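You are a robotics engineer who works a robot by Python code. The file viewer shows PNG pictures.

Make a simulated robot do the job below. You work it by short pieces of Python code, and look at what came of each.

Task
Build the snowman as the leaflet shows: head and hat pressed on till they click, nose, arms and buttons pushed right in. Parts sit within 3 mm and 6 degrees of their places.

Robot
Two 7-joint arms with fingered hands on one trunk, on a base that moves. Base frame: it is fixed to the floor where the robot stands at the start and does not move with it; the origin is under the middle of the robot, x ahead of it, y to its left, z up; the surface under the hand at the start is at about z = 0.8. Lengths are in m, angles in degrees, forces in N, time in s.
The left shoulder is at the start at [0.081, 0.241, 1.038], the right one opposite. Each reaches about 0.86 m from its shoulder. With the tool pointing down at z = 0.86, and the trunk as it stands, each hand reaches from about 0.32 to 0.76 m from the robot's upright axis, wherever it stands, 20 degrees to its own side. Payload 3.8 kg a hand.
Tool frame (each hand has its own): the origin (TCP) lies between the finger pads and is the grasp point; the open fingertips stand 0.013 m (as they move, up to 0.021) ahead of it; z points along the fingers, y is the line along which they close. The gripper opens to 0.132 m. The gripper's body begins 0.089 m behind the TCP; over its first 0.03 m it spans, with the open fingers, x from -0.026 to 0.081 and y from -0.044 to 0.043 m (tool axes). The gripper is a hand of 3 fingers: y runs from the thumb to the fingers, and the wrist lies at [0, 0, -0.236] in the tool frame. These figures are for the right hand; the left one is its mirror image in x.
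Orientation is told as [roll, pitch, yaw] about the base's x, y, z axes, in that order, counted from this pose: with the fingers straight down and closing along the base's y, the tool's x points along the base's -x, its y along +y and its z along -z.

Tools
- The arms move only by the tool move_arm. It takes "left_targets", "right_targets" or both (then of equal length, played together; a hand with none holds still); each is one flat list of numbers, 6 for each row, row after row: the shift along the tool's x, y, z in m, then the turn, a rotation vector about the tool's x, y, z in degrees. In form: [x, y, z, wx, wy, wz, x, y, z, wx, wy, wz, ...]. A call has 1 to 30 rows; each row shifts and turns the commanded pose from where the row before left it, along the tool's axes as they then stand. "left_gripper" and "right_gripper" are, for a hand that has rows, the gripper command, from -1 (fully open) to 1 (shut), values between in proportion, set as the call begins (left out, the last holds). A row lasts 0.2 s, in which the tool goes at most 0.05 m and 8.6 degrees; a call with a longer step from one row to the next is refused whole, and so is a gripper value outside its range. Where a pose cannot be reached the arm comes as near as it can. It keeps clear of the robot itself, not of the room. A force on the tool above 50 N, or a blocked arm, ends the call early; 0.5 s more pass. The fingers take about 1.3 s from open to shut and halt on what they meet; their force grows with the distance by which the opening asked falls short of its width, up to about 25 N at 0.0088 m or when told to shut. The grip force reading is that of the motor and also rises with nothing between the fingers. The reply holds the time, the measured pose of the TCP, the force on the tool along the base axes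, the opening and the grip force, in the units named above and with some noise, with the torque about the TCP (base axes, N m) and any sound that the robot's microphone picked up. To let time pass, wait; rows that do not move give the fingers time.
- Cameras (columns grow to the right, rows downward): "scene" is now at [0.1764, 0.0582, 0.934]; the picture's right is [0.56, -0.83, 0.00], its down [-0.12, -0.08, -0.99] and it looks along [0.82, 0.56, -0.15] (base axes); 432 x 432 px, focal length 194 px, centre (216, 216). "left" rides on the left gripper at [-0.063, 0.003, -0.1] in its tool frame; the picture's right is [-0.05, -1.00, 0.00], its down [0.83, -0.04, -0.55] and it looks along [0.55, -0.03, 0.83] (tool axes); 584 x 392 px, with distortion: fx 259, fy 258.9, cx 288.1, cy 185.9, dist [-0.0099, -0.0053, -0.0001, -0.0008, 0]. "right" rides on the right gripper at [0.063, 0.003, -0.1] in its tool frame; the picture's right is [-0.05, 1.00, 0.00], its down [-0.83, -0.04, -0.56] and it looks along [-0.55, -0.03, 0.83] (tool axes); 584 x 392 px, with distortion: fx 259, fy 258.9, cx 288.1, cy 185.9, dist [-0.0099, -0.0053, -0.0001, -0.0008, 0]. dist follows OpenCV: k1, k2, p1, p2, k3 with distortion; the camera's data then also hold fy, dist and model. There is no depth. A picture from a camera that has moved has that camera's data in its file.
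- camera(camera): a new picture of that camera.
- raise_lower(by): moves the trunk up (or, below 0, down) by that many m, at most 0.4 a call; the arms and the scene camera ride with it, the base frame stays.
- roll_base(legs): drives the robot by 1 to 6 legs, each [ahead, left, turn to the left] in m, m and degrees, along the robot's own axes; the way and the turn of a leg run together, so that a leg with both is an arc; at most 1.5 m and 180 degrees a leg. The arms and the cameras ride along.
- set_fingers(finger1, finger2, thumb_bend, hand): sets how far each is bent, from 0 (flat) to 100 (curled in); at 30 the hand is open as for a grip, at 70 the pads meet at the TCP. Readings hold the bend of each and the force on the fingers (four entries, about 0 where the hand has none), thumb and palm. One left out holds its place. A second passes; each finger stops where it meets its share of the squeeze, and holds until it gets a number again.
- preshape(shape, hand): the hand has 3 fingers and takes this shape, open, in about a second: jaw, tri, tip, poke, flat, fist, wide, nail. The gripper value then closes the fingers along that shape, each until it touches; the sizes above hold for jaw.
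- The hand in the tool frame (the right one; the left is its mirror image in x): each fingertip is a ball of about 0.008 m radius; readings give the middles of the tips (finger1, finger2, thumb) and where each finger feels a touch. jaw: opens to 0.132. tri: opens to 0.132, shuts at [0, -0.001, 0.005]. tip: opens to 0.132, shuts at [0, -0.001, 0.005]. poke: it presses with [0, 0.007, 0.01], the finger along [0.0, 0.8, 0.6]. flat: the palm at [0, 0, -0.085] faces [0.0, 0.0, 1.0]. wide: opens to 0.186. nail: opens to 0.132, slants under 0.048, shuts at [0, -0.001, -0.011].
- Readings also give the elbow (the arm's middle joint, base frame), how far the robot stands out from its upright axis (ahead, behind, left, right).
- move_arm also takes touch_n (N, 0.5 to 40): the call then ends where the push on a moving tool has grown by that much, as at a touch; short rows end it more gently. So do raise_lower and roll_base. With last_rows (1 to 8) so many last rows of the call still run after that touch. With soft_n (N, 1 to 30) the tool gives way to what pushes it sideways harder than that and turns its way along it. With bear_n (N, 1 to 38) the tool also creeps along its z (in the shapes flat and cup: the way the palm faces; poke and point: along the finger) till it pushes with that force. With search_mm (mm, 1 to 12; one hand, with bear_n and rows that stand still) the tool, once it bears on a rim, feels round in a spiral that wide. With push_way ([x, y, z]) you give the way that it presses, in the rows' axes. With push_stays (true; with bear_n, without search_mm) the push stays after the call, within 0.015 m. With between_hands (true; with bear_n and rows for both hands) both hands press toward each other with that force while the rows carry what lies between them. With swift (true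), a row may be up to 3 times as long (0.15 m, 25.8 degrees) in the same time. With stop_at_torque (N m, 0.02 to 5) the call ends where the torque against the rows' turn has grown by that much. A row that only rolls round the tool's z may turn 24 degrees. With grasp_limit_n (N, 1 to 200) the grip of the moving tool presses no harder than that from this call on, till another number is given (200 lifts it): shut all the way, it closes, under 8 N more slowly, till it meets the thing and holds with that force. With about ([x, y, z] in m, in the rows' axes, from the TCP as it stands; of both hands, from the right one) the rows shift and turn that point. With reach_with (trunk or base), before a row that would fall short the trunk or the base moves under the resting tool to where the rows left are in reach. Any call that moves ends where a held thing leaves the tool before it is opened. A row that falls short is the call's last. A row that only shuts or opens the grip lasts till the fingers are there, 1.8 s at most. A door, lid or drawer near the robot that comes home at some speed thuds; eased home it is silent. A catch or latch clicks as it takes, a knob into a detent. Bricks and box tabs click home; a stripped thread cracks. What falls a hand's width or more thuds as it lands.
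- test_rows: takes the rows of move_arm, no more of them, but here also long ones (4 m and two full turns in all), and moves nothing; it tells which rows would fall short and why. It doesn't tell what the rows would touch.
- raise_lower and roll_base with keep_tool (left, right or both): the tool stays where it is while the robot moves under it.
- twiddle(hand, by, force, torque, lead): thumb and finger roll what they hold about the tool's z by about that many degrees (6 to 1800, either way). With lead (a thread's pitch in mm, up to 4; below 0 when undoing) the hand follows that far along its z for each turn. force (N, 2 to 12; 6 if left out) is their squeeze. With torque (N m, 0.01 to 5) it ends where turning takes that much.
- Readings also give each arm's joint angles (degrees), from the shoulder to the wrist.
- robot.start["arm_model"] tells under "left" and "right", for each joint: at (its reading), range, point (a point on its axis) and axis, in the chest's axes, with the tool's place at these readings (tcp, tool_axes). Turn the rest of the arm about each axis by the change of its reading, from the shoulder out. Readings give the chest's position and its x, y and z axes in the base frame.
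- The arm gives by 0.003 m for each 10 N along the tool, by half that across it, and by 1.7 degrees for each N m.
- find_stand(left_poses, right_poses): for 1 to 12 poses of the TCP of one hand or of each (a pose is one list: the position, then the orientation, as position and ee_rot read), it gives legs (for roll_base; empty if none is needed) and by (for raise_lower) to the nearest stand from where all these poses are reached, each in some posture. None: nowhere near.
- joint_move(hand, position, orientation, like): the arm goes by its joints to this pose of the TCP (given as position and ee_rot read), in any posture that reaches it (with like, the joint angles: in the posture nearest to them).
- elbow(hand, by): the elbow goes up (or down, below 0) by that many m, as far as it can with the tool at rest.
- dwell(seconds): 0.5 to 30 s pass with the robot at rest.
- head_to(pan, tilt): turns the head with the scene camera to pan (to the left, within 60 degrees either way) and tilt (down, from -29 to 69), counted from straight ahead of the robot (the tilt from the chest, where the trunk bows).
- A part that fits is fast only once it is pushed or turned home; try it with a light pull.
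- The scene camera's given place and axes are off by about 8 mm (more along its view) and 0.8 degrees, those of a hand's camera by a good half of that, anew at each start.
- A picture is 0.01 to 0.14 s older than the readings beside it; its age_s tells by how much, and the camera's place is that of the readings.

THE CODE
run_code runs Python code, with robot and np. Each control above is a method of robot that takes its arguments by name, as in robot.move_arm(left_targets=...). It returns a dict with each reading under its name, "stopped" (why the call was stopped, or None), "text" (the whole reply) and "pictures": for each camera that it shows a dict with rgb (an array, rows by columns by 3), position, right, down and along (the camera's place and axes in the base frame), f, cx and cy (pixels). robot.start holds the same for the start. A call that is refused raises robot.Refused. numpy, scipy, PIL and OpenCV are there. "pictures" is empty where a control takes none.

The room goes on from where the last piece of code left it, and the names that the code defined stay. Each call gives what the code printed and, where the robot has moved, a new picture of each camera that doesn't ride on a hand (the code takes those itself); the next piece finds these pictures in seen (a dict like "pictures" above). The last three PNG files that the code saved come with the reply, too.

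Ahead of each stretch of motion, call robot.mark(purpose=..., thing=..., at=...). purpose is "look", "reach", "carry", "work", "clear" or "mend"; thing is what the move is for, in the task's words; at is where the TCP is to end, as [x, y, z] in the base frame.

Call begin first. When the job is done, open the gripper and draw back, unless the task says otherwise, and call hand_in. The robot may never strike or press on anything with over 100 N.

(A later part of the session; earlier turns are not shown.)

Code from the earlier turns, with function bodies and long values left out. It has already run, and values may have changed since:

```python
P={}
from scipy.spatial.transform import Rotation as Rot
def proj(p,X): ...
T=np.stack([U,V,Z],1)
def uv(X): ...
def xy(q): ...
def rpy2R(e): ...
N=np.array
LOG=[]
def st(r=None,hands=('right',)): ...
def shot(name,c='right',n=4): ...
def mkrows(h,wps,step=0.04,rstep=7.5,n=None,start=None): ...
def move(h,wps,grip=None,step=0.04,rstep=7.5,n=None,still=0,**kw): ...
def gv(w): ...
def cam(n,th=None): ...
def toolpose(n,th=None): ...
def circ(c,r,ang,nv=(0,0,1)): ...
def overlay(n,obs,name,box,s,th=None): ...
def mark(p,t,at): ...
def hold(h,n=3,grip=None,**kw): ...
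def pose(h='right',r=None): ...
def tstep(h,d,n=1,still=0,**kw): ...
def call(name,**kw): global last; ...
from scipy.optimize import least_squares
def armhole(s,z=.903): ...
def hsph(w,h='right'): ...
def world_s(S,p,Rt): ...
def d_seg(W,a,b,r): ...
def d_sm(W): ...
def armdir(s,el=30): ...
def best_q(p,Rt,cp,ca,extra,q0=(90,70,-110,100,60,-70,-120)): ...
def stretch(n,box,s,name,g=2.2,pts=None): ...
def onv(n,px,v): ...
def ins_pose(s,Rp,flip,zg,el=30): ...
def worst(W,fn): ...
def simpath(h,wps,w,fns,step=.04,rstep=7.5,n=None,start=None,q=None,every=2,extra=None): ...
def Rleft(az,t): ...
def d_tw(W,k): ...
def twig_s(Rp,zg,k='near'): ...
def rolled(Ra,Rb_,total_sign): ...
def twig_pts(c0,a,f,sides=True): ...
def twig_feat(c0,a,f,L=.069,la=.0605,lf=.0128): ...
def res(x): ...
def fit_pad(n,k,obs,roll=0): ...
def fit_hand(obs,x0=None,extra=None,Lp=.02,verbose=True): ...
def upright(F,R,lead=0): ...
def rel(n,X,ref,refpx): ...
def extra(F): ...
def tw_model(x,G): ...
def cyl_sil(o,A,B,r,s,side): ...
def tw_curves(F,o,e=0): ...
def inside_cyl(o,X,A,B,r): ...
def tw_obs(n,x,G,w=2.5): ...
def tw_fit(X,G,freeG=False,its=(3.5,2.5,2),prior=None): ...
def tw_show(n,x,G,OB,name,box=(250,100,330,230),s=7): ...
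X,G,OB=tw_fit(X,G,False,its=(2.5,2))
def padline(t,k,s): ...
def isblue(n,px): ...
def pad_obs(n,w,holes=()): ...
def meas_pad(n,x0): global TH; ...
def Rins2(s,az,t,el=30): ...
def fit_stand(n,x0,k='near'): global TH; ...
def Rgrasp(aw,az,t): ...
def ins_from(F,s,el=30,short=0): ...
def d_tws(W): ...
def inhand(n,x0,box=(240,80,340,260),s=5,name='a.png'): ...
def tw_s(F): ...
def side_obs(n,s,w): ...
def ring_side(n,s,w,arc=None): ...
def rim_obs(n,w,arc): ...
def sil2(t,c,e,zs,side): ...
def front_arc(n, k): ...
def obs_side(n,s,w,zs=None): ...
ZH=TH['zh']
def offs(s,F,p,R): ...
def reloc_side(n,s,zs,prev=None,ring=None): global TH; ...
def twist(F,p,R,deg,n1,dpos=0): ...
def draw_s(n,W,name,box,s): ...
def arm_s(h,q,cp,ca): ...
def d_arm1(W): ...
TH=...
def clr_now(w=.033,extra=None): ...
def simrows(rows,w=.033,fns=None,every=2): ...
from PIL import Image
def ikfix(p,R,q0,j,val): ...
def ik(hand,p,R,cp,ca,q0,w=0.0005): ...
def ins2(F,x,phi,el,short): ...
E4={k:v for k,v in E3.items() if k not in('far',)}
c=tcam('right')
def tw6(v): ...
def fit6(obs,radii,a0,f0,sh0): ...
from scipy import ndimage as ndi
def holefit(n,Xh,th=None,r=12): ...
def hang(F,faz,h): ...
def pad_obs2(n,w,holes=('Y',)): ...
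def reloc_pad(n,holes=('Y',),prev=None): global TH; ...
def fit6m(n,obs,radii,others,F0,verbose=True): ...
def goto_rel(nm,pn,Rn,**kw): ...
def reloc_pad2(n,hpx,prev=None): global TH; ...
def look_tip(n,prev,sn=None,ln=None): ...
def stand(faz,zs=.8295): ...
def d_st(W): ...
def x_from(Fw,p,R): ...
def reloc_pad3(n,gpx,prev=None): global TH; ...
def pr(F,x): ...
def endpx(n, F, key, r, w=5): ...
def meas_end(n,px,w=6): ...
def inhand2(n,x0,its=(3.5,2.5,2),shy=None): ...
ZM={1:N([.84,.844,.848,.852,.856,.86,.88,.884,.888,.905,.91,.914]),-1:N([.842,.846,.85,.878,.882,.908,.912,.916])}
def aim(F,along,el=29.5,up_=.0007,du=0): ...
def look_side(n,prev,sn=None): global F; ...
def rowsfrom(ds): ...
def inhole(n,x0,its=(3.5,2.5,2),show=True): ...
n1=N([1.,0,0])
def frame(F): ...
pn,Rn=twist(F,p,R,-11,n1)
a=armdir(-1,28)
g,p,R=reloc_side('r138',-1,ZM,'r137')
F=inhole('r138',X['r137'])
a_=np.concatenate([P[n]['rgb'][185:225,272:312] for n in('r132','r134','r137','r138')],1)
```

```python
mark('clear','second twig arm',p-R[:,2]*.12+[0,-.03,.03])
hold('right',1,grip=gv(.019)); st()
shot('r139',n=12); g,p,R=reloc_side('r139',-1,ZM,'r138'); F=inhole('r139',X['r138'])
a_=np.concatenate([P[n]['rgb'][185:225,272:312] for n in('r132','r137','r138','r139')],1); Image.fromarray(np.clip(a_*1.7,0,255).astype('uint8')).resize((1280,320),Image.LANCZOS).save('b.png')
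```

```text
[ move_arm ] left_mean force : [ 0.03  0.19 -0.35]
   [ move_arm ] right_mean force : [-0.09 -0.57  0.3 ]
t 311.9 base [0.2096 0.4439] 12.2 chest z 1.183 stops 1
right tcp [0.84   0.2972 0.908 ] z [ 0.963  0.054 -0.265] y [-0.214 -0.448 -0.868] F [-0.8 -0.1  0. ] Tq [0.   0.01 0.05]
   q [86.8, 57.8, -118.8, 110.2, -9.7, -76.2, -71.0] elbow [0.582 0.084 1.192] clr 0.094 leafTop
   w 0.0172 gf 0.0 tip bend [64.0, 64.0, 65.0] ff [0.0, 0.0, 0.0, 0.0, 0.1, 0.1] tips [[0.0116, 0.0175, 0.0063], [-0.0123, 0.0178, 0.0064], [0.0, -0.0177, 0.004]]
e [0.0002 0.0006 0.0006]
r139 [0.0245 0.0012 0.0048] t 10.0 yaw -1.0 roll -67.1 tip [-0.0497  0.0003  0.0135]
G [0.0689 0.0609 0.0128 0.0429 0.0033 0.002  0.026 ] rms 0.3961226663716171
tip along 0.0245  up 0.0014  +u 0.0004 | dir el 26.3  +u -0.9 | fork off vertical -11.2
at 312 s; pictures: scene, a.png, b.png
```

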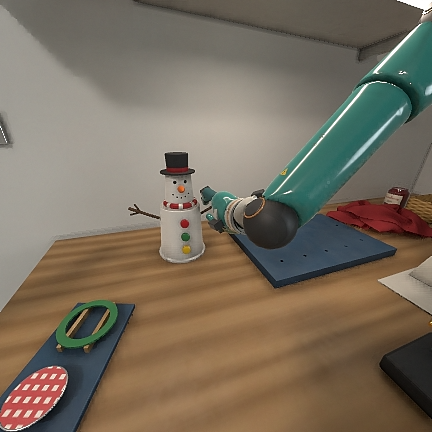

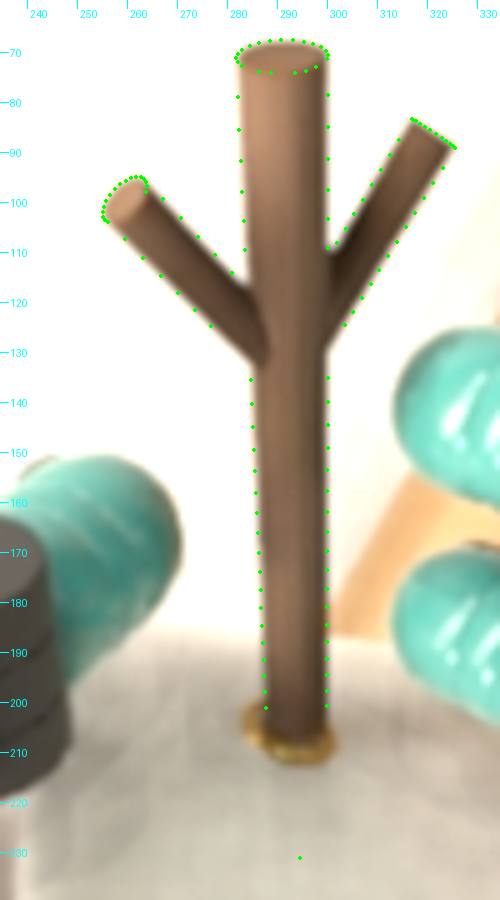

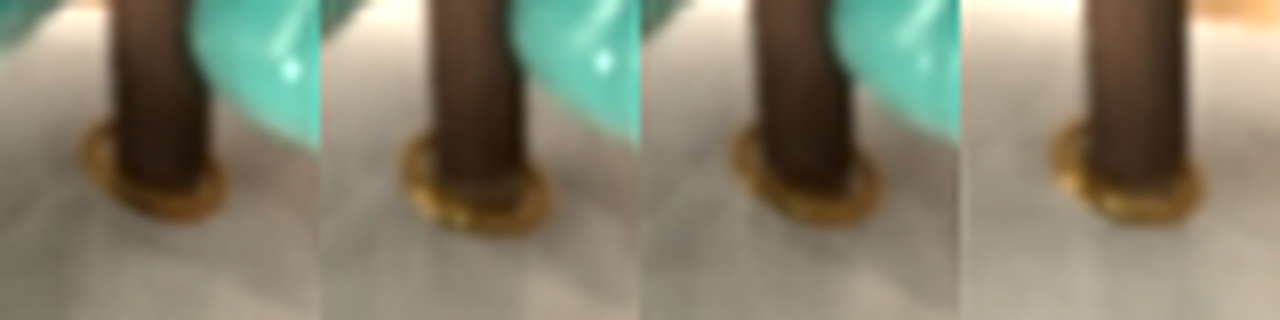

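```python
for n in ('r132','r133','r134','r135','r136','r137','r138','r139'):
    p_,R_=toolpose(n); Fn=tw_model(X[n],G); print(n,'p',(p_*1000).round(1),'e',(TH['e_'+n][:3]*1000).round(1),'grip pt',((p_+R_@N([0,0,.005]))*1000).round(1),'sh',((p_+R_@Fn['sh'])*1000).round(1),'top',((p_+R_@Fn['top'])*1000).round(1))
for nm,kw,r in LOG[-8:]:
    rt=N(kw['right_targets']).reshape(-1,6); R_=T.T@rpy2R(r['right_ee_rot']); print(len(rt),(R_@rt[:,:3].sum(0)*1000).round(1),rt[:,3:].sum(0).round(1),r['right_joint angles'],uv(r['right_mean force']).round(2) if 'right_mean force' in r else '')
print(armhole(-1,ZH))
overlay('r139',g,'b.png',(230,170,400,385),5)
```

```text
r132 p [839.  296.9 909.5] e [-0.1 -1.3  0.7] grip pt [843.5 296.8 907.5] sh [843.4 318.3 895.5] top [840.8 258.5 929.5]
r133 p [838.2 295.7 910.2] e [-0.5 -1.6  0.5] grip pt [842.7 295.6 908. ] sh [843.3 317.2 895.7] top [839.1 257.7 930.1]
r134 p [838.1 295.4 910.2] e [-0.6 -1.6  0.6] grip pt [842.6 295.3 908. ] sh [843.1 316.9 895.6] top [839.6 256.  927.6]
r135 p [838.  295.5 909.5] e [-0.4 -0.9  1.9] grip pt [842.5 295.4 907.4] sh [843.7 316.8 895.6] top [839.2 255.9 927.6]
r136 p [838.1 295.7 909.5] e [-0.2 -0.7  1.7] grip pt [842.6 295.6 907.4] sh [843.9 317.2 895.7] top [841.3 256.6 928.4]
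r137 p [838.4 294.3 908.6] e [ 1.8 -1.   0.5] grip pt [843.2 294.6 907.3] sh [844.3 316.7 896. ] top [842.7 255.4 927.4]
r138 p [838.9 296.  907.9] e [ 0.1 -0.   0.6] grip pt [843.7 296.3 906.6] sh [844.5 318.  895.1] top [843.3 257.2 927.4]
r139 p [839.  296.8 907.9] e [0.2 0.6 0.6] grip pt [843.8 297.1 906.6] sh [843.5 318.5 894.7] top [843.1 256.8 925.3]
7 [ 0.8 14.8 -8.4] [0. 0. 0.] [91.9, 58.5, -118.2, 111.4, 4.0, -71.1, -77.3] 
5 [-0.4 -0.5  0.3] [-2.1 -0.   0.5] [92.7, 58.7, -117.8, 111.5, 7.1, -70.4, -78.2] [-0.1  -0.27  0.08]
1 [0. 0. 0.] [0. 0. 0.] [92.7, 58.7, -117.8, 111.5, 7.1, -70.4, -78.2] [-0.23 -0.14  0.15]
2 [-0.1 -0.4 -1.1] [0.7 1.  3. ] [91.6, 58.3, -116.8, 111.3, 6.7, -71.9, -75.9] 
3 [0. 0. 0.] [0. 0. 0.] [91.6, 58.3, -116.8, 111.3, 6.7, -71.9, -75.9] [-0.15 -0.15  0.03]
6 [-0.2 -0.5 -0.9] [10.8 -0.1 -2.3] [86.8, 58.0, -119.0, 110.3, -9.9, -76.2, -70.9] [-0.27 -0.24 -0.6 ]
5 [ 0.1  1.9 -0.4] [0. 0. 0.] [86.9, 57.8, -118.9, 110.2, -9.7, -76.2, -71.0] 
1 [0. 0. 0.] [0. 0. 0.] [86.8, 57.8, -118.8, 110.2, -9.7, -76.2, -71.0] [-0.09 -0.57  0.3 ]
[0.8428 0.3199 0.8942]
at 312 s; pictures: b.png
```

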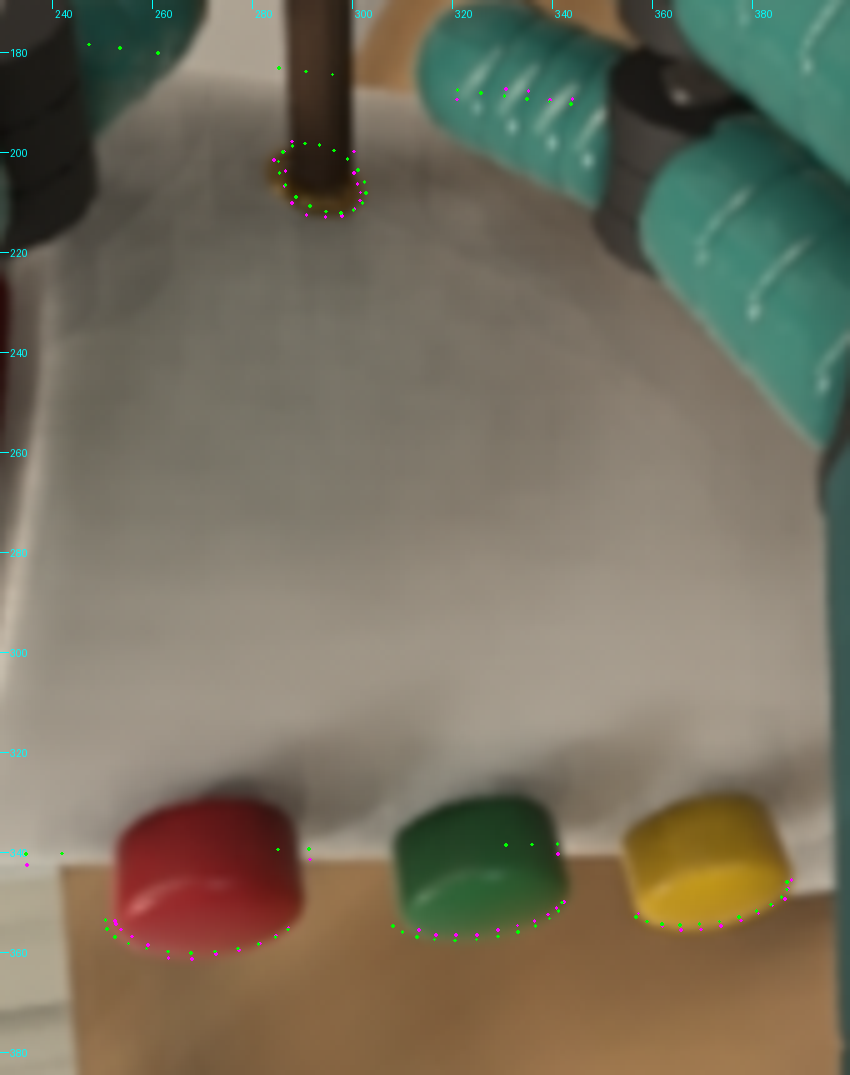

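```python
mark('mend','second twig arm',p)
tstep('right',[0,.001,0],n=1,still=3,grip=1,grasp_limit_n=2); st()
shot('r140',n=10); TH['e_r140']=TH['e_r139'].copy(); g,p,R=reloc_side('r140',-1,ZM,'r139'); F=inhole('r140',X['r139'])
```

```text
[ move_arm ] left_mean force : [-0.09 -0.06 -0.28]
   [ move_arm ] right_mean force : [-0.19 -0.08  0.36]
   [ move_arm ] right_touch : [[0.0113, 0.0038, 0.0037], [-0.011, 0.0029, 0.0073], [0.0001, -0.0038, 0.0051]]
t 313.1 base [0.2097 0.4439] 12.2 chest z 1.183 stops 1
right tcp [0.8399 0.297  0.908 ] z [ 0.963  0.054 -0.265] y [-0.214 -0.448 -0.868] F [ 0.2 -0.4  0.4] Tq [-0.01 -0.01  0.01]
   q [86.7, 57.8, -118.9, 110.3, -9.9, -76.3, -70.9] elbow [0.582 0.084 1.192] clr 0.094 leafTop
   w 0.0033 gf 2.2 tip bend [69.0, 69.0, 69.0] ff [0.6, 1.6, 0.0, 0.0, 2.2, 0.0] tips [[0.012, 0.0103, 0.0049], [-0.0124, 0.0085, 0.0061], [0.0007, -0.011, 0.0038]]
e [ 0.0004 -0.0008  0.0008]
r140 [ 0.0244 -0.0001  0.0061] t 10.8 yaw -1.5 roll -64.7 tip [-0.0495 -0.0014  0.0156]
G [0.0689 0.0609 0.0128 0.0429 0.0033 0.002  0.026 ] rms 0.34897486437773906
tip along 0.0243  up 0.0012  +u 0.0015 | dir el 25.9  +u 0.0 | fork off vertical -13.7
at 313 s; pictures: scene, a.png
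```

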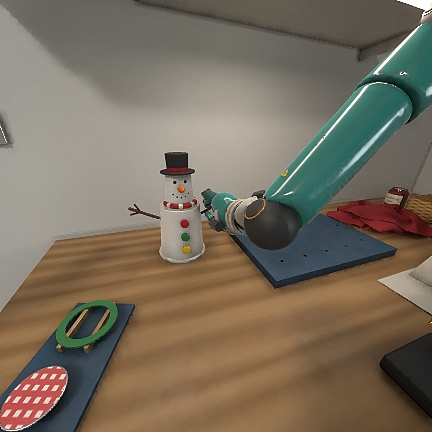

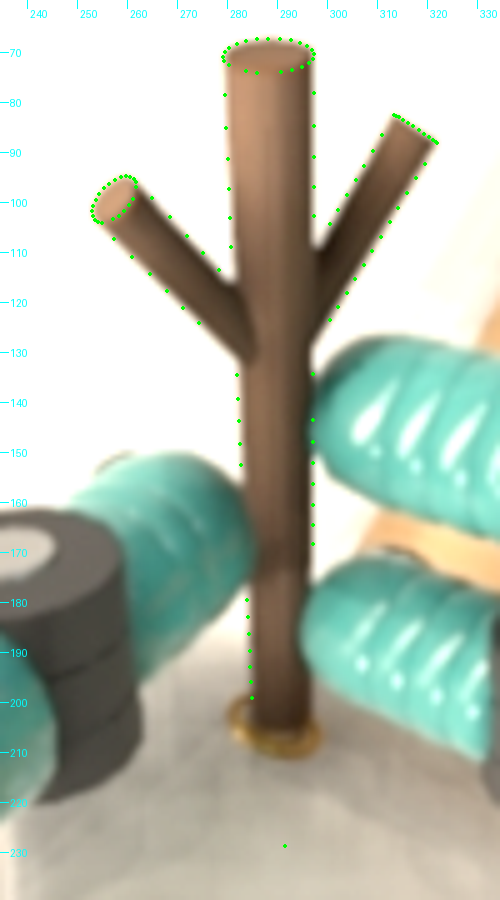

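```python
aw=R@F['a']; pn,Rn=twist(F,p,R,13,n1,dpos=-aw*.0007+N([.0002,0,0])); print(pn-p,worst(world_s(hsph(.019),pn,Rn),d_sm))
goto_rel('r140',pn,Rn,n=4,still=4); st()
shot('r141',n=10); g,p,R=reloc_side('r141',-1,ZM,'r136'); F=inhole('r141',X['r140'])
a_=np.concatenate([P[n]['rgb'][185:225,272:312] for n in('r132','r134','r136','r141')],1); Image.fromarray(np.clip(a_*1.7,0,255).astype('uint8')).resize((1280,320),Image.LANCZOS).save('b.png')
print((p+R@N([0,0,.005]))*1000)
```

```text
[ 0.0006 -0.0001  0.0015] [('th2', 0.004), ('th3', 0.005), ('th1', 0.0054)]
   [ move_arm ] left_mean force : [ 0.07 -0.35  0.04]
   [ move_arm ] right_mean force : [-0.31  0.01  0.1 ]
   [ move_arm ] right_touch : [[0.0112, 0.0034, 0.0042], [-0.0113, 0.0021, 0.0069], [0.0002, -0.0045, 0.0053]]
t 314.7 base [0.2096 0.4439] 12.2 chest z 1.183 stops 1
right tcp [0.8396 0.2964 0.9093] z [ 0.893 -0.034 -0.45 ] y [-0.423 -0.411 -0.808] F [-0.6 -0.4  1.1] Tq [-0.02  0.01  0.  ]
   q [91.8, 58.8, -115.8, 111.4, 9.0, -70.9, -77.1] elbow [0.583 0.089 1.219] clr 0.119 leafTop
   w 0.0037 gf 1.7 tip bend [69.0, 69.0, 69.0] ff [0.6, 1.4, 0.1, 0.0, 2.3, 0.1] tips [[0.012, 0.0103, 0.0049], [-0.0124, 0.0085, 0.0061], [0.0007, -0.011, 0.0038]]
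e [ 0.0003 -0.0025  0.0016]
r141 [0.0242 0.0001 0.0059] t 11.3 yaw -0.8 roll -62.6 tip [-0.0492 -0.0006  0.0157]
G [0.0689 0.0609 0.0128 0.0429 0.0033 0.002  0.026 ] rms 0.3402227164308247
tip along 0.0222  up 0.0011  +u 0.0008 | dir el 26.7  +u 0.1 | fork off vertical -3.2
[842.0378 294.9635 907.0701]
at 315 s; pictures: scene, a.png, b.png
```

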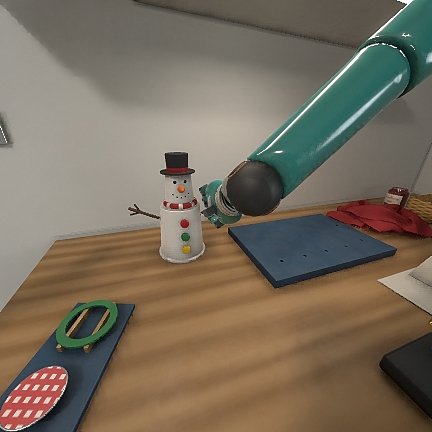

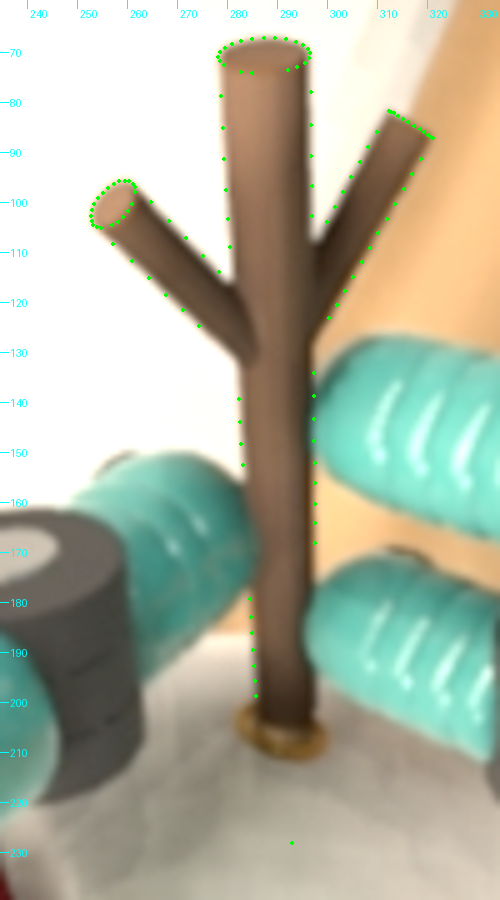

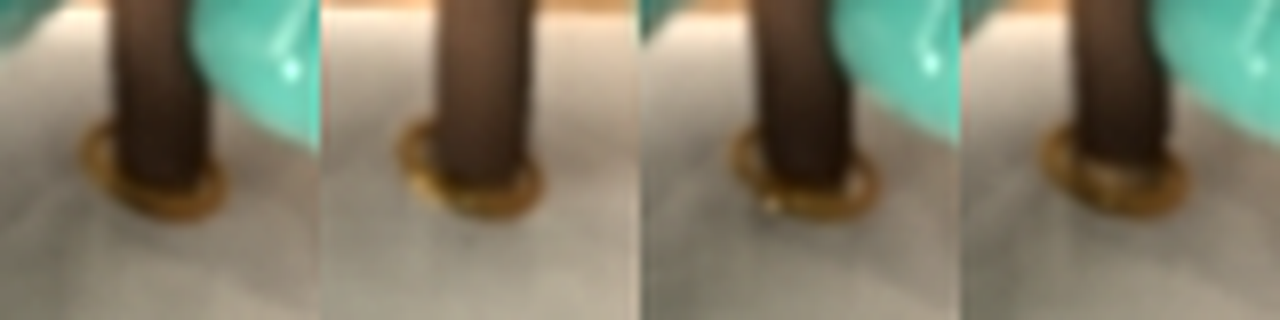

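```python
aw=R@F['a']; pn,Rn=twist(F,p,R,3.0,n1,dpos=aw*.0016+N([0,0,.0001])); print(pn-p)
Rk=T.T@pose('right')[1]; Rm=(Rn@R.T)@Rk; rows=np.r_[np.tile(np.r_[Rk.T@(pn-p),np.degrees(Rot.from_matrix(Rk.T@Rm).as_rotvec())]/3,(3,1)),np.zeros((4,6))]
call('move_arm',right_targets=[float(x) for x in rows.ravel()]); st()
shot('r142',n=10); g,p,R=reloc_side('r142',-1,ZM,'r141'); F=inhole('r142',X['r141'])
a_=np.concatenate([P[n]['rgb'][185:225,272:312] for n in('r132','r134','r141','r142')],1); Image.fromarray(np.clip(a_*1.7,0,255).astype('uint8')).resize((1280,320),Image.LANCZOS).save('b.png')
print((p+R@N([0,0,.005]))*1000)
```

```text
[ 0.0002  0.0015 -0.0004]
   [ move_arm ] left_mean force : [ 0.08  0.01 -0.19]
   [ move_arm ] right_mean force : [-0.22 -1.26  1.09]
   [ move_arm ] right_touch : [[0.0105, 0.0033, 0.0035], [-0.0105, 0.0025, 0.0069], [-0.0001, -0.0049, 0.0053]]
t 316.2 base [0.2096 0.4439] 12.2 chest z 1.183 stops 1
right tcp [0.8407 0.3    0.9092] z [ 0.869 -0.055 -0.492] y [-0.47  -0.405 -0.784] F [-0.5 -2.6  1.1] Tq [ 0.02 -0.04 -0.02]
   q [93.1, 58.5, -115.1, 110.8, 14.2, -69.9, -79.2] elbow [0.583 0.094 1.222] clr 0.126 leafTop
   w 0.0037 gf 1.8 tip bend [69.0, 69.0, 69.0] ff [0.6, 1.5, 0.0, 0.1, 2.5, 0.0] tips [[0.012, 0.0103, 0.0049], [-0.0124, 0.0085, 0.0061], [0.0007, -0.011, 0.0038]]
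e [-0.     -0.0019  0.0014]
r142 [0.0234 0.0001 0.006 ] t 11.5 yaw -1.0 roll -61.7 tip [-0.0484 -0.0008  0.0158]
G [0.0689 0.0609 0.0128 0.0429 0.0033 0.002  0.026 ] rms 0.3690912317703213
tip along 0.0224  up 0.0013  +u 0.0012 | dir el 27.1  +u 0.4 | fork off vertical -1.0
[842.1104 296.1036 907.0809]
at 316 s; pictures: scene, a.png, b.png
```

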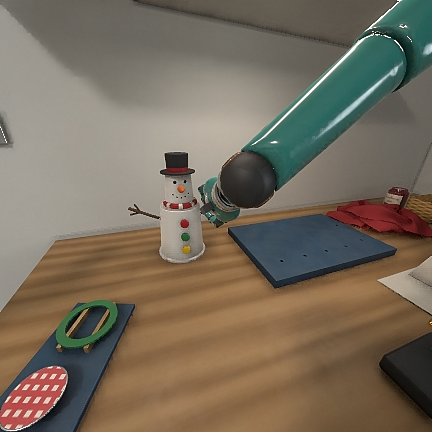

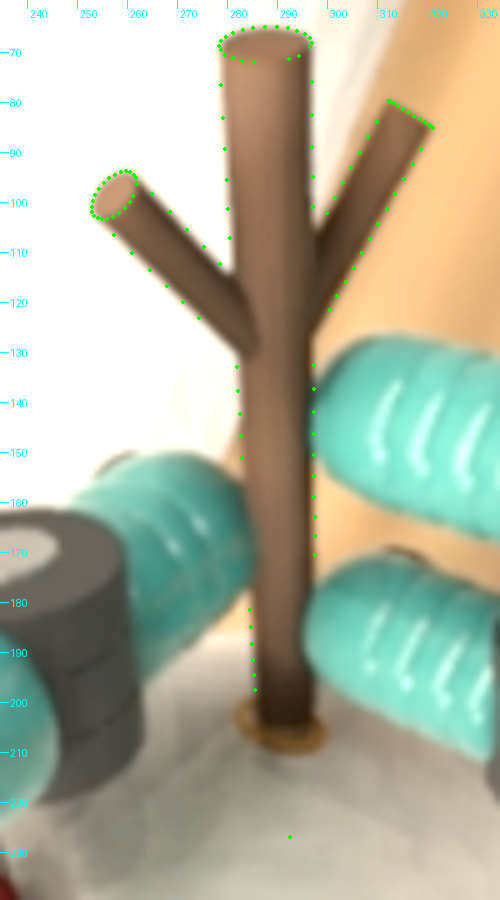

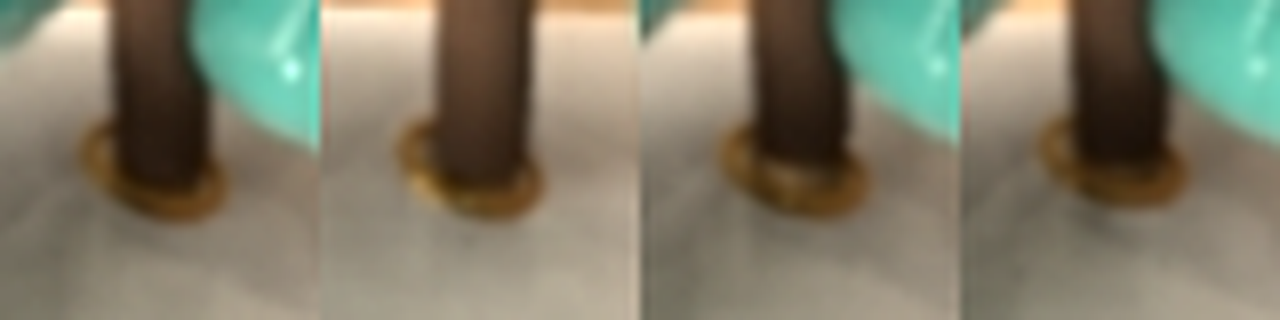

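```python
Rb_=pose('right')[1]; up=N([0,.454,.891])
call('move_arm',right_targets=rowsfrom([up*.0007]+[np.zeros(3)]*4)); st()
shot('r143',n=10); g,p,R=reloc_side('r143',-1,ZM,'r142'); F=inhole('r143',X['r142'])
a_=np.concatenate([P[n]['rgb'][185:225,272:312] for n in('r132','r134','r142','r143')],1); Image.fromarray(np.clip(a_*1.7,0,255).astype('uint8')).resize((1280,320),Image.LANCZOS).save('b.png')
print((p+R@N([0,0,.005]))*1000)
def gap(n):
    Fn=tw_model(X[n],G); x=proj(c,Fn['sh'])[0][0]; im=P[n]['rgb'].astype(float); ys=np.arange(198,220,.1)
    pr_=lambda ch:np.mean([ndi.map_coordinates(im[:,:,ch],[ys,np.full_like(ys,x+dx)],order=3) for dx in(-1,0,1,2)],0)
    r_,b_=pr_(0),pr_(2); yb=ys[np.gradient(b_).argmax()]; m=ys<yb-2; ys_=ys[m][np.gradient(r_)[m].argmax()]; return round(ys_,1),round(yb,1),round(yb-ys_,1)
for k in range(132,144): print(k,gap('r%d'%k))
```

```text
[ move_arm ] left_mean force : [-0.08 -0.1   0.25]
   [ move_arm ] right_mean force : [-0.22 -1.02  1.06]
   [ move_arm ] right_touch : [[0.0109, 0.0031, 0.0042], [-0.011, 0.0032, 0.007], [-0.0003, -0.0035, 0.0052]]
t 317.3 base [0.2096 0.4439] 12.2 chest z 1.183 stops 1
right tcp [0.8406 0.3    0.9093] z [ 0.869 -0.055 -0.492] y [-0.47  -0.405 -0.784] F [-0.6 -1.1  0. ] Tq [-0.06  0.05 -0.03]
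   q [93.0, 58.5, -115.1, 110.8, 14.2, -69.9, -79.2] elbow [0.583 0.094 1.222] clr 0.126 leafTop
   w 0.0037 gf 1.5 tip bend [69.0, 69.0, 69.0] ff [0.7, 1.6, 0.1, 0.1, 2.4, 0.0] tips [[0.012, 0.0103, 0.0049], [-0.0124, 0.0085, 0.0061], [0.0007, -0.011, 0.0038]]
e [ 0.     -0.0021  0.0007]
r143 [0.0234 0.0001 0.0059] t 11.4 yaw -1.0 roll -61.7 tip [-0.0484 -0.0008  0.0157]
G [0.0689 0.0609 0.0128 0.0429 0.0033 0.002  0.026 ] rms 0.40619060487422454
tip along 0.0228  up 0.0007  +u 0.0011 | dir el 27.1  +u 0.3 | fork off vertical -0.9
[842.2034 296.0526 906.3679]
132 (np.float64(208.7), np.float64(212.3), np.float64(3.6))
133 (np.float64(208.0), np.float64(211.5), np.float64(3.5))
134 (np.float64(208.5), np.float64(211.9), np.float64(3.4))
135 (np.float64(209.0), np.float64(212.4), np.float64(3.4))
136 (np.float64(208.6), np.float64(212.2), np.float64(3.6))
137 (np.float64(211.3), np.float64(214.2), np.float64(2.9))
138 (np.float64(209.3), np.float64(212.7), np.float64(3.4))
139 (np.float64(209.2), np.float64(212.7), np.float64(3.5))
140 (np.float64(205.9), np.float64(211.5), np.float64(5.6))
141 (np.float64(205.5), np.float64(211.7), np.float64(6.2))
142 (np.float64(205.3), np.float64(210.5), np.float64(5.2))
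143 (np.float64(205.5), np.float64(210.5), np.float64(5.0))
at 317 s; pictures: scene, a.png, b.png
```

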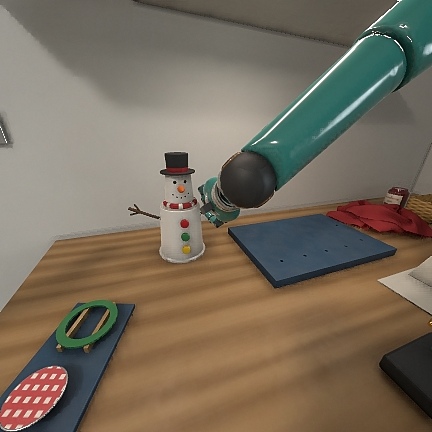

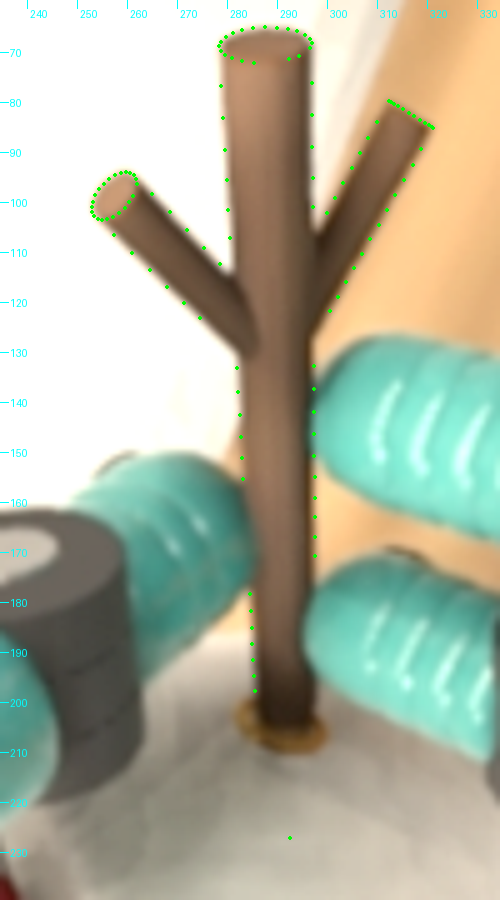

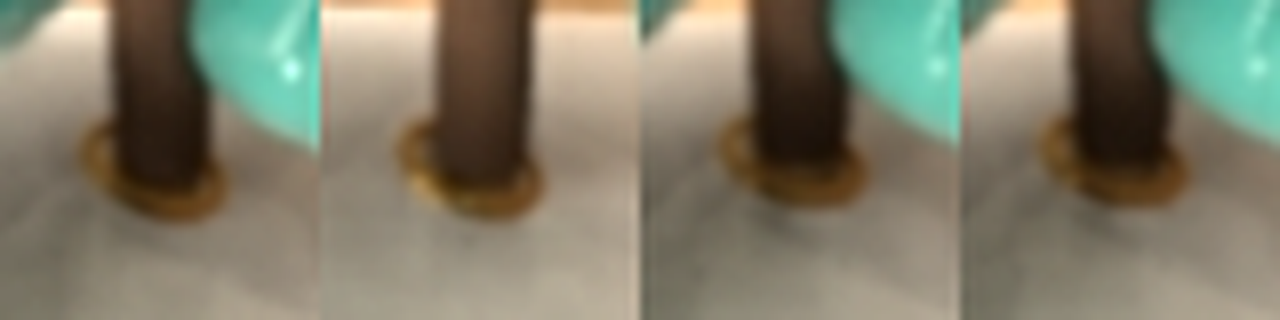

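```python
def ringfit(n):
    Fn=tw_model(X[n],G); p_,R_=toolpose(n); cc=cam(n); h=armhole(-1,ZH); nv=(h-TH['sm'])*N([1,1,0]); nv=nv/np.linalg.norm(nv)+[0,0,.0615]
    an=np.arange(0,360,6.); q=proj(cc,circ(h,TH['ring2'],an,nv)); q2=proj(cc,circ(h,TH['ring2'],an+.5,nv)); t=q2-q; t/=np.linalg.norm(t,axis=1)[:,None]; nr=np.stack([t[:,1],-t[:,0]],1); c0=q.mean(0); nr*=np.sign(((q-c0)*nr).sum(1))[:,None]
    im=P[n]['rgb'].astype(float)[:,:,2]; sx=proj(c,Fn['sh'])[0][0]; off=np.zeros(2)
    for w in (3,1.5,1.2):
        qq=q+off; use=(np.abs(qq[:,0]-sx)>7)|(qq[:,1]>c0[1]+off[1]+3); s=np.arange(-w,w+.01,.1); d=[]
        for a_,b_ in zip(qq[use],nr[use]):
            pr_=ndi.map_coordinates(im,[a_[1]+s*b_[1],a_[0]+s*b_[0]],order=3); d.append(s[np.gradient(pr_).argmax()])
        A=np.c_[nr[use],np.ones(use.sum())*0]; off=off+least_squares(lambda v:nr[use]@v-N(d),np.zeros(2),loss='soft_l1',f_scale=.3).x
    rc=proj(cc,h)[0]+off
    # ring centre's ray against the twig's axis, in the tool frame
    ss=np.arange(-.004,.010,.0001); pa=proj(c,Fn['sh']+ss[:,None]*Fn['a']); i=np.linalg.norm(pa-rc,axis=1).argmin()
    return rc.round(1),round(ss[i]*1000,1),round(float((rc-pa[i])[0]),1)
for k in range(132,144): n='r%d'%k; print(k,ringfit(n),X[n][:3]*1000,np.degrees(X[n][3]).round(1))
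```

```text
132 (array([290.6, 205.7]), np.float64(3.7), -1.2) [24.8617  0.2198  3.9112] 13.6
133 (array([290.8, 205.1]), np.float64(4.0), -0.9) [25.0834  0.2144  4.0851] 14.9
134 (array([290.3, 205.4]), np.float64(4.0), -1.3) [25.0216  1.1657  4.6251] 13.5
135 (array([291.5, 206. ]), np.float64(5.0), -1.2) [24.4806  0.5456  4.7885] 13.3
136 (array([292.3, 205.9]), np.float64(4.7), -0.4) [24.5327 -0.0957  5.344 ] 12.2
137 (array([291.2, 207.2]), np.float64(5.3), -0.9) [24.7239 -0.1374  5.5082] 11.2
138 (array([292.4, 205.9]), np.float64(4.1), -0.4) [24.5229 -0.1055  5.4129] 11.0
139 (array([292.6, 205.8]), np.float64(3.0), -1.4) [24.505   1.2237  4.7979] 10.0
140 (array([289.7, 204.5]), np.float64(3.7), -1.3) [24.366  -0.1172  6.1281] 10.8
141 (array([290.7, 205.7]), np.float64(4.9), -1.4) [24.1681  0.1035  5.9343] 11.3
142 (array([290.4, 204.6]), np.float64(5.0), -1.3) [23.3711  0.0564  6.0231] 11.5
143 (array([290.7, 204.5]), np.float64(4.8), -1.1) [23.4132  0.0767  5.9413] 11.4
at 317 s; pictures: none, as the robot has not moved
```

```python
mark('clear','second twig arm',p-R[:,2]*.12+[0,-.03,.03])
hold('right',1,grip=gv(.019)); st()
shot('r144',n=12); g,p,R=reloc_side('r144',-1,ZM,'r143'); F=inhole('r144',X['r143']); print(ringfit('r144'))
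a_=np.concatenate([P[n]['rgb'][185:225,272:312] for n in('r132','r134','r143','r144')],1); Image.fromarray(np.clip(a_*1.7,0,255).astype('uint8')).resize((1280,320),Image.LANCZOS).save('b.png')
```

```text
[ move_arm ] left_mean force : [0.02 0.27 0.21]
   [ move_arm ] right_mean force : [-0.21 -0.61  0.57]
t 318.5 base [0.2096 0.4439] 12.2 chest z 1.183 stops 1
right tcp [0.8401 0.2984 0.909 ] z [ 0.869 -0.055 -0.492] y [-0.47  -0.405 -0.784] F [-0.2 -0.4 -0.3] Tq [-0.03 -0.02 -0.01]
   q [93.2, 58.5, -115.1, 110.9, 14.3, -69.9, -79.3] elbow [0.583 0.094 1.222] clr 0.127 leafTop
   w 0.0184 gf 0.1 tip bend [65.0, 64.0, 64.0] ff [0.0, 0.0, 0.0, 0.0, 0.1, 0.0] tips [[0.0116, 0.0171, 0.0054], [-0.0114, 0.0186, 0.0062], [-0.0006, -0.0188, 0.0039]]
e [-0.0007 -0.0022  0.0007]
r144 [0.024  0.0009 0.0064] t 11.3 yaw -0.9 roll -63.0 tip [-0.049   0.0002  0.0162]
G [0.0689 0.0609 0.0128 0.0429 0.0033 0.002  0.026 ] rms 0.3315976570915297
tip along 0.0232  up 0.0007  +u 0.0010 | dir el 27.2  +u 0.3 | fork off vertical 0.4
(array([292.5, 203.7]), np.float64(3.9), -0.9)
at 319 s; pictures: scene, a.png, b.png
```

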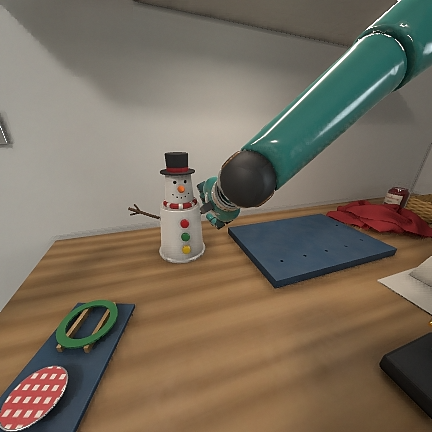

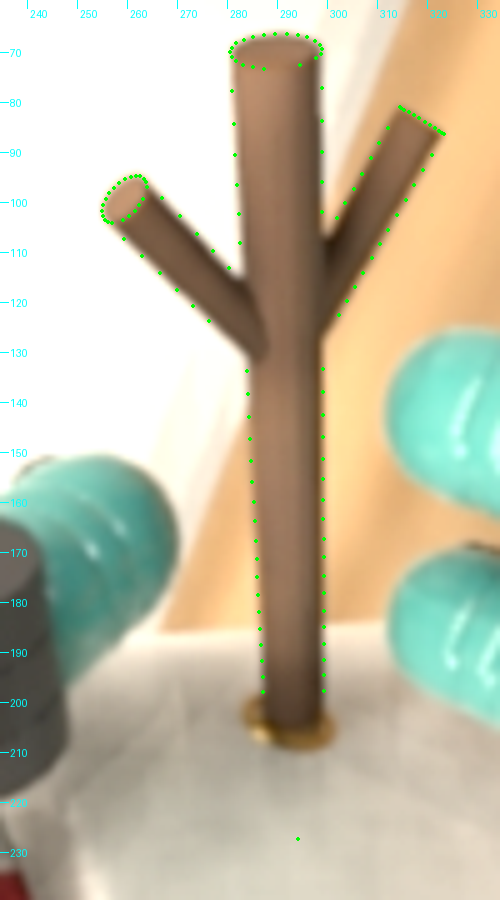

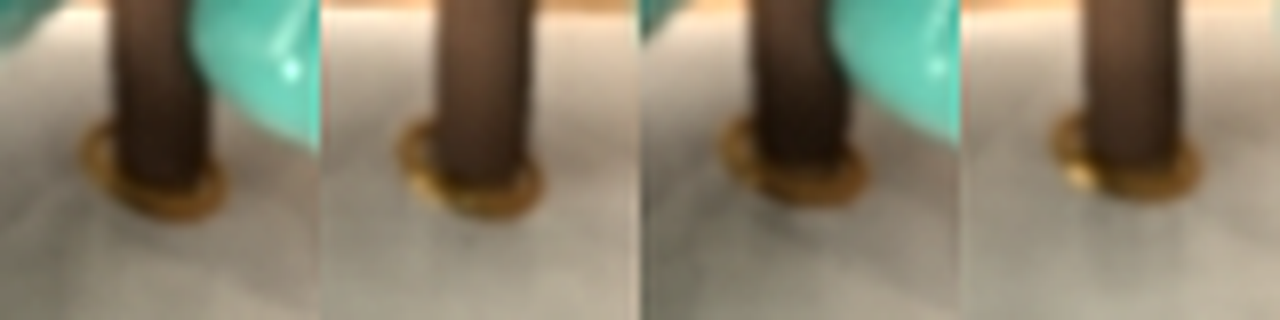

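```python
Fw2={k:p+R@F[k] for k in('sh','top','j','p','m')}
def d_arm2(W): return min(d_seg(W,Fw2['sh'],Fw2['top'],.0033),d_seg(W,Fw2['j'],Fw2['p'],.002),d_seg(W,Fw2['j'],Fw2['m'],.002))
E6=dict(E4); E6['arm2']=d_arm2; E6.pop('pad')
z_,x_=R[:,2],R[:,0]; Rk=pose('right')[1]
w1=[p-z_*.025+x_*.003,p-z_*.085+N([0,-.02,0])]; w2=[p-z_*.16+N([0,-.03,0])]
s1,q1,_=simpath('right',[(w,None) for w in w1],.019,E6,start=(xy(p),Rk),step=.012,every=1)
_=simpath('right',[(w,None) for w in w2],.08,E6,start=s1,q=q1,step=.025,every=1)
```

```text
0 [0.829 0.296 0.916] [  94.   60. -115.  114.   14.  -72.  -79.] e0 sm 0.007 leaf 0.126 gun 0.146 shelf 0.176 head 0.113 arm1 0.106 left 0.276 arm2 0.006
  1 [0.82  0.296 0.921] [  94.   61. -115.  116.   14.  -73.  -79.] e0 sm 0.011 leaf 0.127 gun 0.142 shelf 0.176 head 0.106 arm1 0.110 left 0.277 arm2 0.013
  2 [0.81  0.294 0.927] [  95.   62. -115.  119.   14.  -75.  -79.] e0 sm 0.017 leaf 0.128 gun 0.137 shelf 0.176 head 0.099 arm1 0.115 left 0.279 arm2 0.022
  3 [0.801 0.293 0.932] [  95.   62. -116.  121.   15.  -76.  -79.] e0 sm 0.024 leaf 0.129 gun 0.133 shelf 0.176 head 0.093 arm1 0.120 left 0.281 arm2 0.031
  4 [0.792 0.291 0.937] [  96.   63. -116.  124.   14.  -77.  -79.] e0 sm 0.032 leaf 0.130 gun 0.129 shelf 0.177 head 0.088 arm1 0.127 left 0.285 arm2 0.039
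  5 [0.783 0.288 0.942] [  96.   64. -116.  126.   14.  -79.  -79.] e0 sm 0.040 leaf 0.130 gun 0.125 shelf 0.178 head 0.083 arm1 0.134 left 0.289 arm2 0.047
  6 [0.773 0.285 0.947] [  97.   66. -116.  128.   14.  -80.  -79.] e0 sm 0.050 leaf 0.130 gun 0.121 shelf 0.179 head 0.080 arm1 0.141 left 0.294 arm2 0.055
  7 [0.764 0.282 0.952] [  97.   67. -116.  131.   14.  -81.  -78.] e0 sm 0.057 leaf 0.129 gun 0.118 shelf 0.181 head 0.077 arm1 0.150 left 0.296 arm2 0.064
min {'sm': 0.007, 'leaf': 0.126, 'gun': 0.118, 'shelf': 0.176, 'head': 0.077, 'arm1': 0.106, 'left': 0.276, 'arm2': 0.006} 8 rows
  0 [0.748 0.28  0.961] [  98.   68. -116.  135.   14.  -84.  -78.] e0 sm 0.050 leaf 0.132 gun 0.116 shelf 0.182 head 0.068 arm1 0.159 left 0.297 arm2 0.086
  1 [0.731 0.279 0.97 ] [  99.   69. -117.  138.   15.  -87.  -78.] e0 sm 0.063 leaf 0.136 gun 0.116 shelf 0.183 head 0.061 arm1 0.172 left 0.298 arm2 0.104
  2 [0.715 0.277 0.979] [ 100.   69. -117.  142.   16.  -89.  -77.] e0 sm 0.076 leaf 0.140 gun 0.118 shelf 0.183 head 0.056 arm1 0.187 left 0.300 arm2 0.121
  3 [0.699 0.276 0.988] [ 126.   52. -147.  144.   20.  -83.  -50.] e3 sm 0.088 leaf 0.197 gun 0.119 shelf 0.162 head 0.052 arm1 0.202 left 0.303 arm2 0.139
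min {'sm': 0.05, 'leaf': 0.132, 'gun': 0.116, 'shelf': 0.162, 'head': 0.052, 'arm1': 0.159, 'left': 0.297, 'arm2': 0.086} 4 rows
at 319 s; pictures: none, as the robot has not moved
```

```python
w1=[p-z_*.025+x_*.003,p-z_*.07+N([0,-.03,0])]; w2=[N([.755,.19,.965])]
s1,q1,_=simpath('right',[(w,None) for w in w1],.019,E6,start=(xy(p),Rk),step=.015,every=2)
_=simpath('right',[(w,None) for w in w2],.1,E6,start=s1,q=q1,step=.025,every=1)
mark('clear','second twig arm',w2[0])
rows=mkrows('right',[(w,None) for w in w1],step=.015,start=(xy(p),Rk)); call('move_arm',right_targets=[float(x) for x in rows.ravel()])
move('right',[(w2[0],None)],step=.025,grip=gv(.1)); st()
shot('r145',n=12); shot('l46','left',12); shot('s49','scene',12)
Image.fromarray(np.clip(P['r145']['rgb'].astype(float)*1.15,0,255).astype('uint8')).resize((1168,784),Image.LANCZOS).save('b.png')
stretch('s49',(120,140,240,275),7,'a.png',1.2); stretch('l46',(220,0,345,170),6,'c.png',1.1)
```

```text
1 [0.816 0.295 0.923] [  95.   61. -115.  117.   14.  -74.  -79.] e0 sm 0.013 leaf 0.128 gun 0.140 shelf 0.176 head 0.103 arm1 0.112 left 0.277 arm2 0.016
  3 [0.796 0.287 0.935] [  96.   64. -116.  123.   14.  -76.  -79.] e0 sm 0.032 leaf 0.127 gun 0.129 shelf 0.178 head 0.094 arm1 0.128 left 0.288 arm2 0.033
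  5 [0.777 0.271 0.944] [  96.   68. -117.  128.   13.  -78.  -79.] e0 sm 0.057 leaf 0.122 gun 0.115 shelf 0.185 head 0.093 arm1 0.151 left 0.307 arm2 0.047
min {'sm': 0.007, 'leaf': 0.122, 'gun': 0.115, 'shelf': 0.176, 'head': 0.093, 'arm1': 0.107, 'left': 0.275, 'arm2': 0.007} 6 rows
  0 [0.771 0.251 0.949] [  97.   72. -118.  130.   11.  -77.  -79.] e0 sm 0.052 leaf 0.115 gun 0.109 shelf 0.195 head 0.107 arm1 0.167 left 0.328 arm2 0.060
  1 [0.766 0.23  0.955] [  97.   76. -119.  132.    9.  -75.  -80.] e0 sm 0.072 leaf 0.108 gun 0.104 shelf 0.208 head 0.121 arm1 0.188 left 0.347 arm2 0.069
  2 [0.76 0.21 0.96] [  97.   81. -121.  134.    7.  -73.  -82.] e0 sm 0.093 leaf 0.102 gun 0.103 shelf 0.223 head 0.136 arm1 0.209 left 0.367 arm2 0.082
  3 [0.755 0.19  0.965] [  98.   86. -122.  136.    5.  -70.  -83.] e0 sm 0.115 leaf 0.095 gun 0.103 shelf 0.240 head 0.151 arm1 0.229 left 0.386 arm2 0.096
min {'sm': 0.052, 'leaf': 0.095, 'gun': 0.103, 'shelf': 0.195, 'head': 0.107, 'arm1': 0.167, 'left': 0.328, 'arm2': 0.06} 4 rows
t 321.4 base [0.2096 0.4439] 12.2 chest z 1.1838 stops 1
right tcp [0.7571 0.189  0.9613] z [ 0.869 -0.057 -0.491] y [-0.47  -0.402 -0.786] F [-0.1 -0.9  0. ] Tq [0.   0.   0.02]
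   q [96.8, 85.3, -121.8, 134.7, 4.6, -69.3, -82.6] elbow [ 0.494 -0.02   1.265] clr 0.089 leafTop
   w 0.0969 gf 0.1 tip bend [40.0, 40.0, 41.0] ff [0.0, 0.1, 0.0, 0.0, 0.1, 0.0] tips [[0.0118, 0.0579, 0.0051], [-0.0127, 0.0558, 0.0046], [0.0009, -0.0588, 0.0039]]
at 321 s; pictures: scene, b.png, a.png, c.png
```

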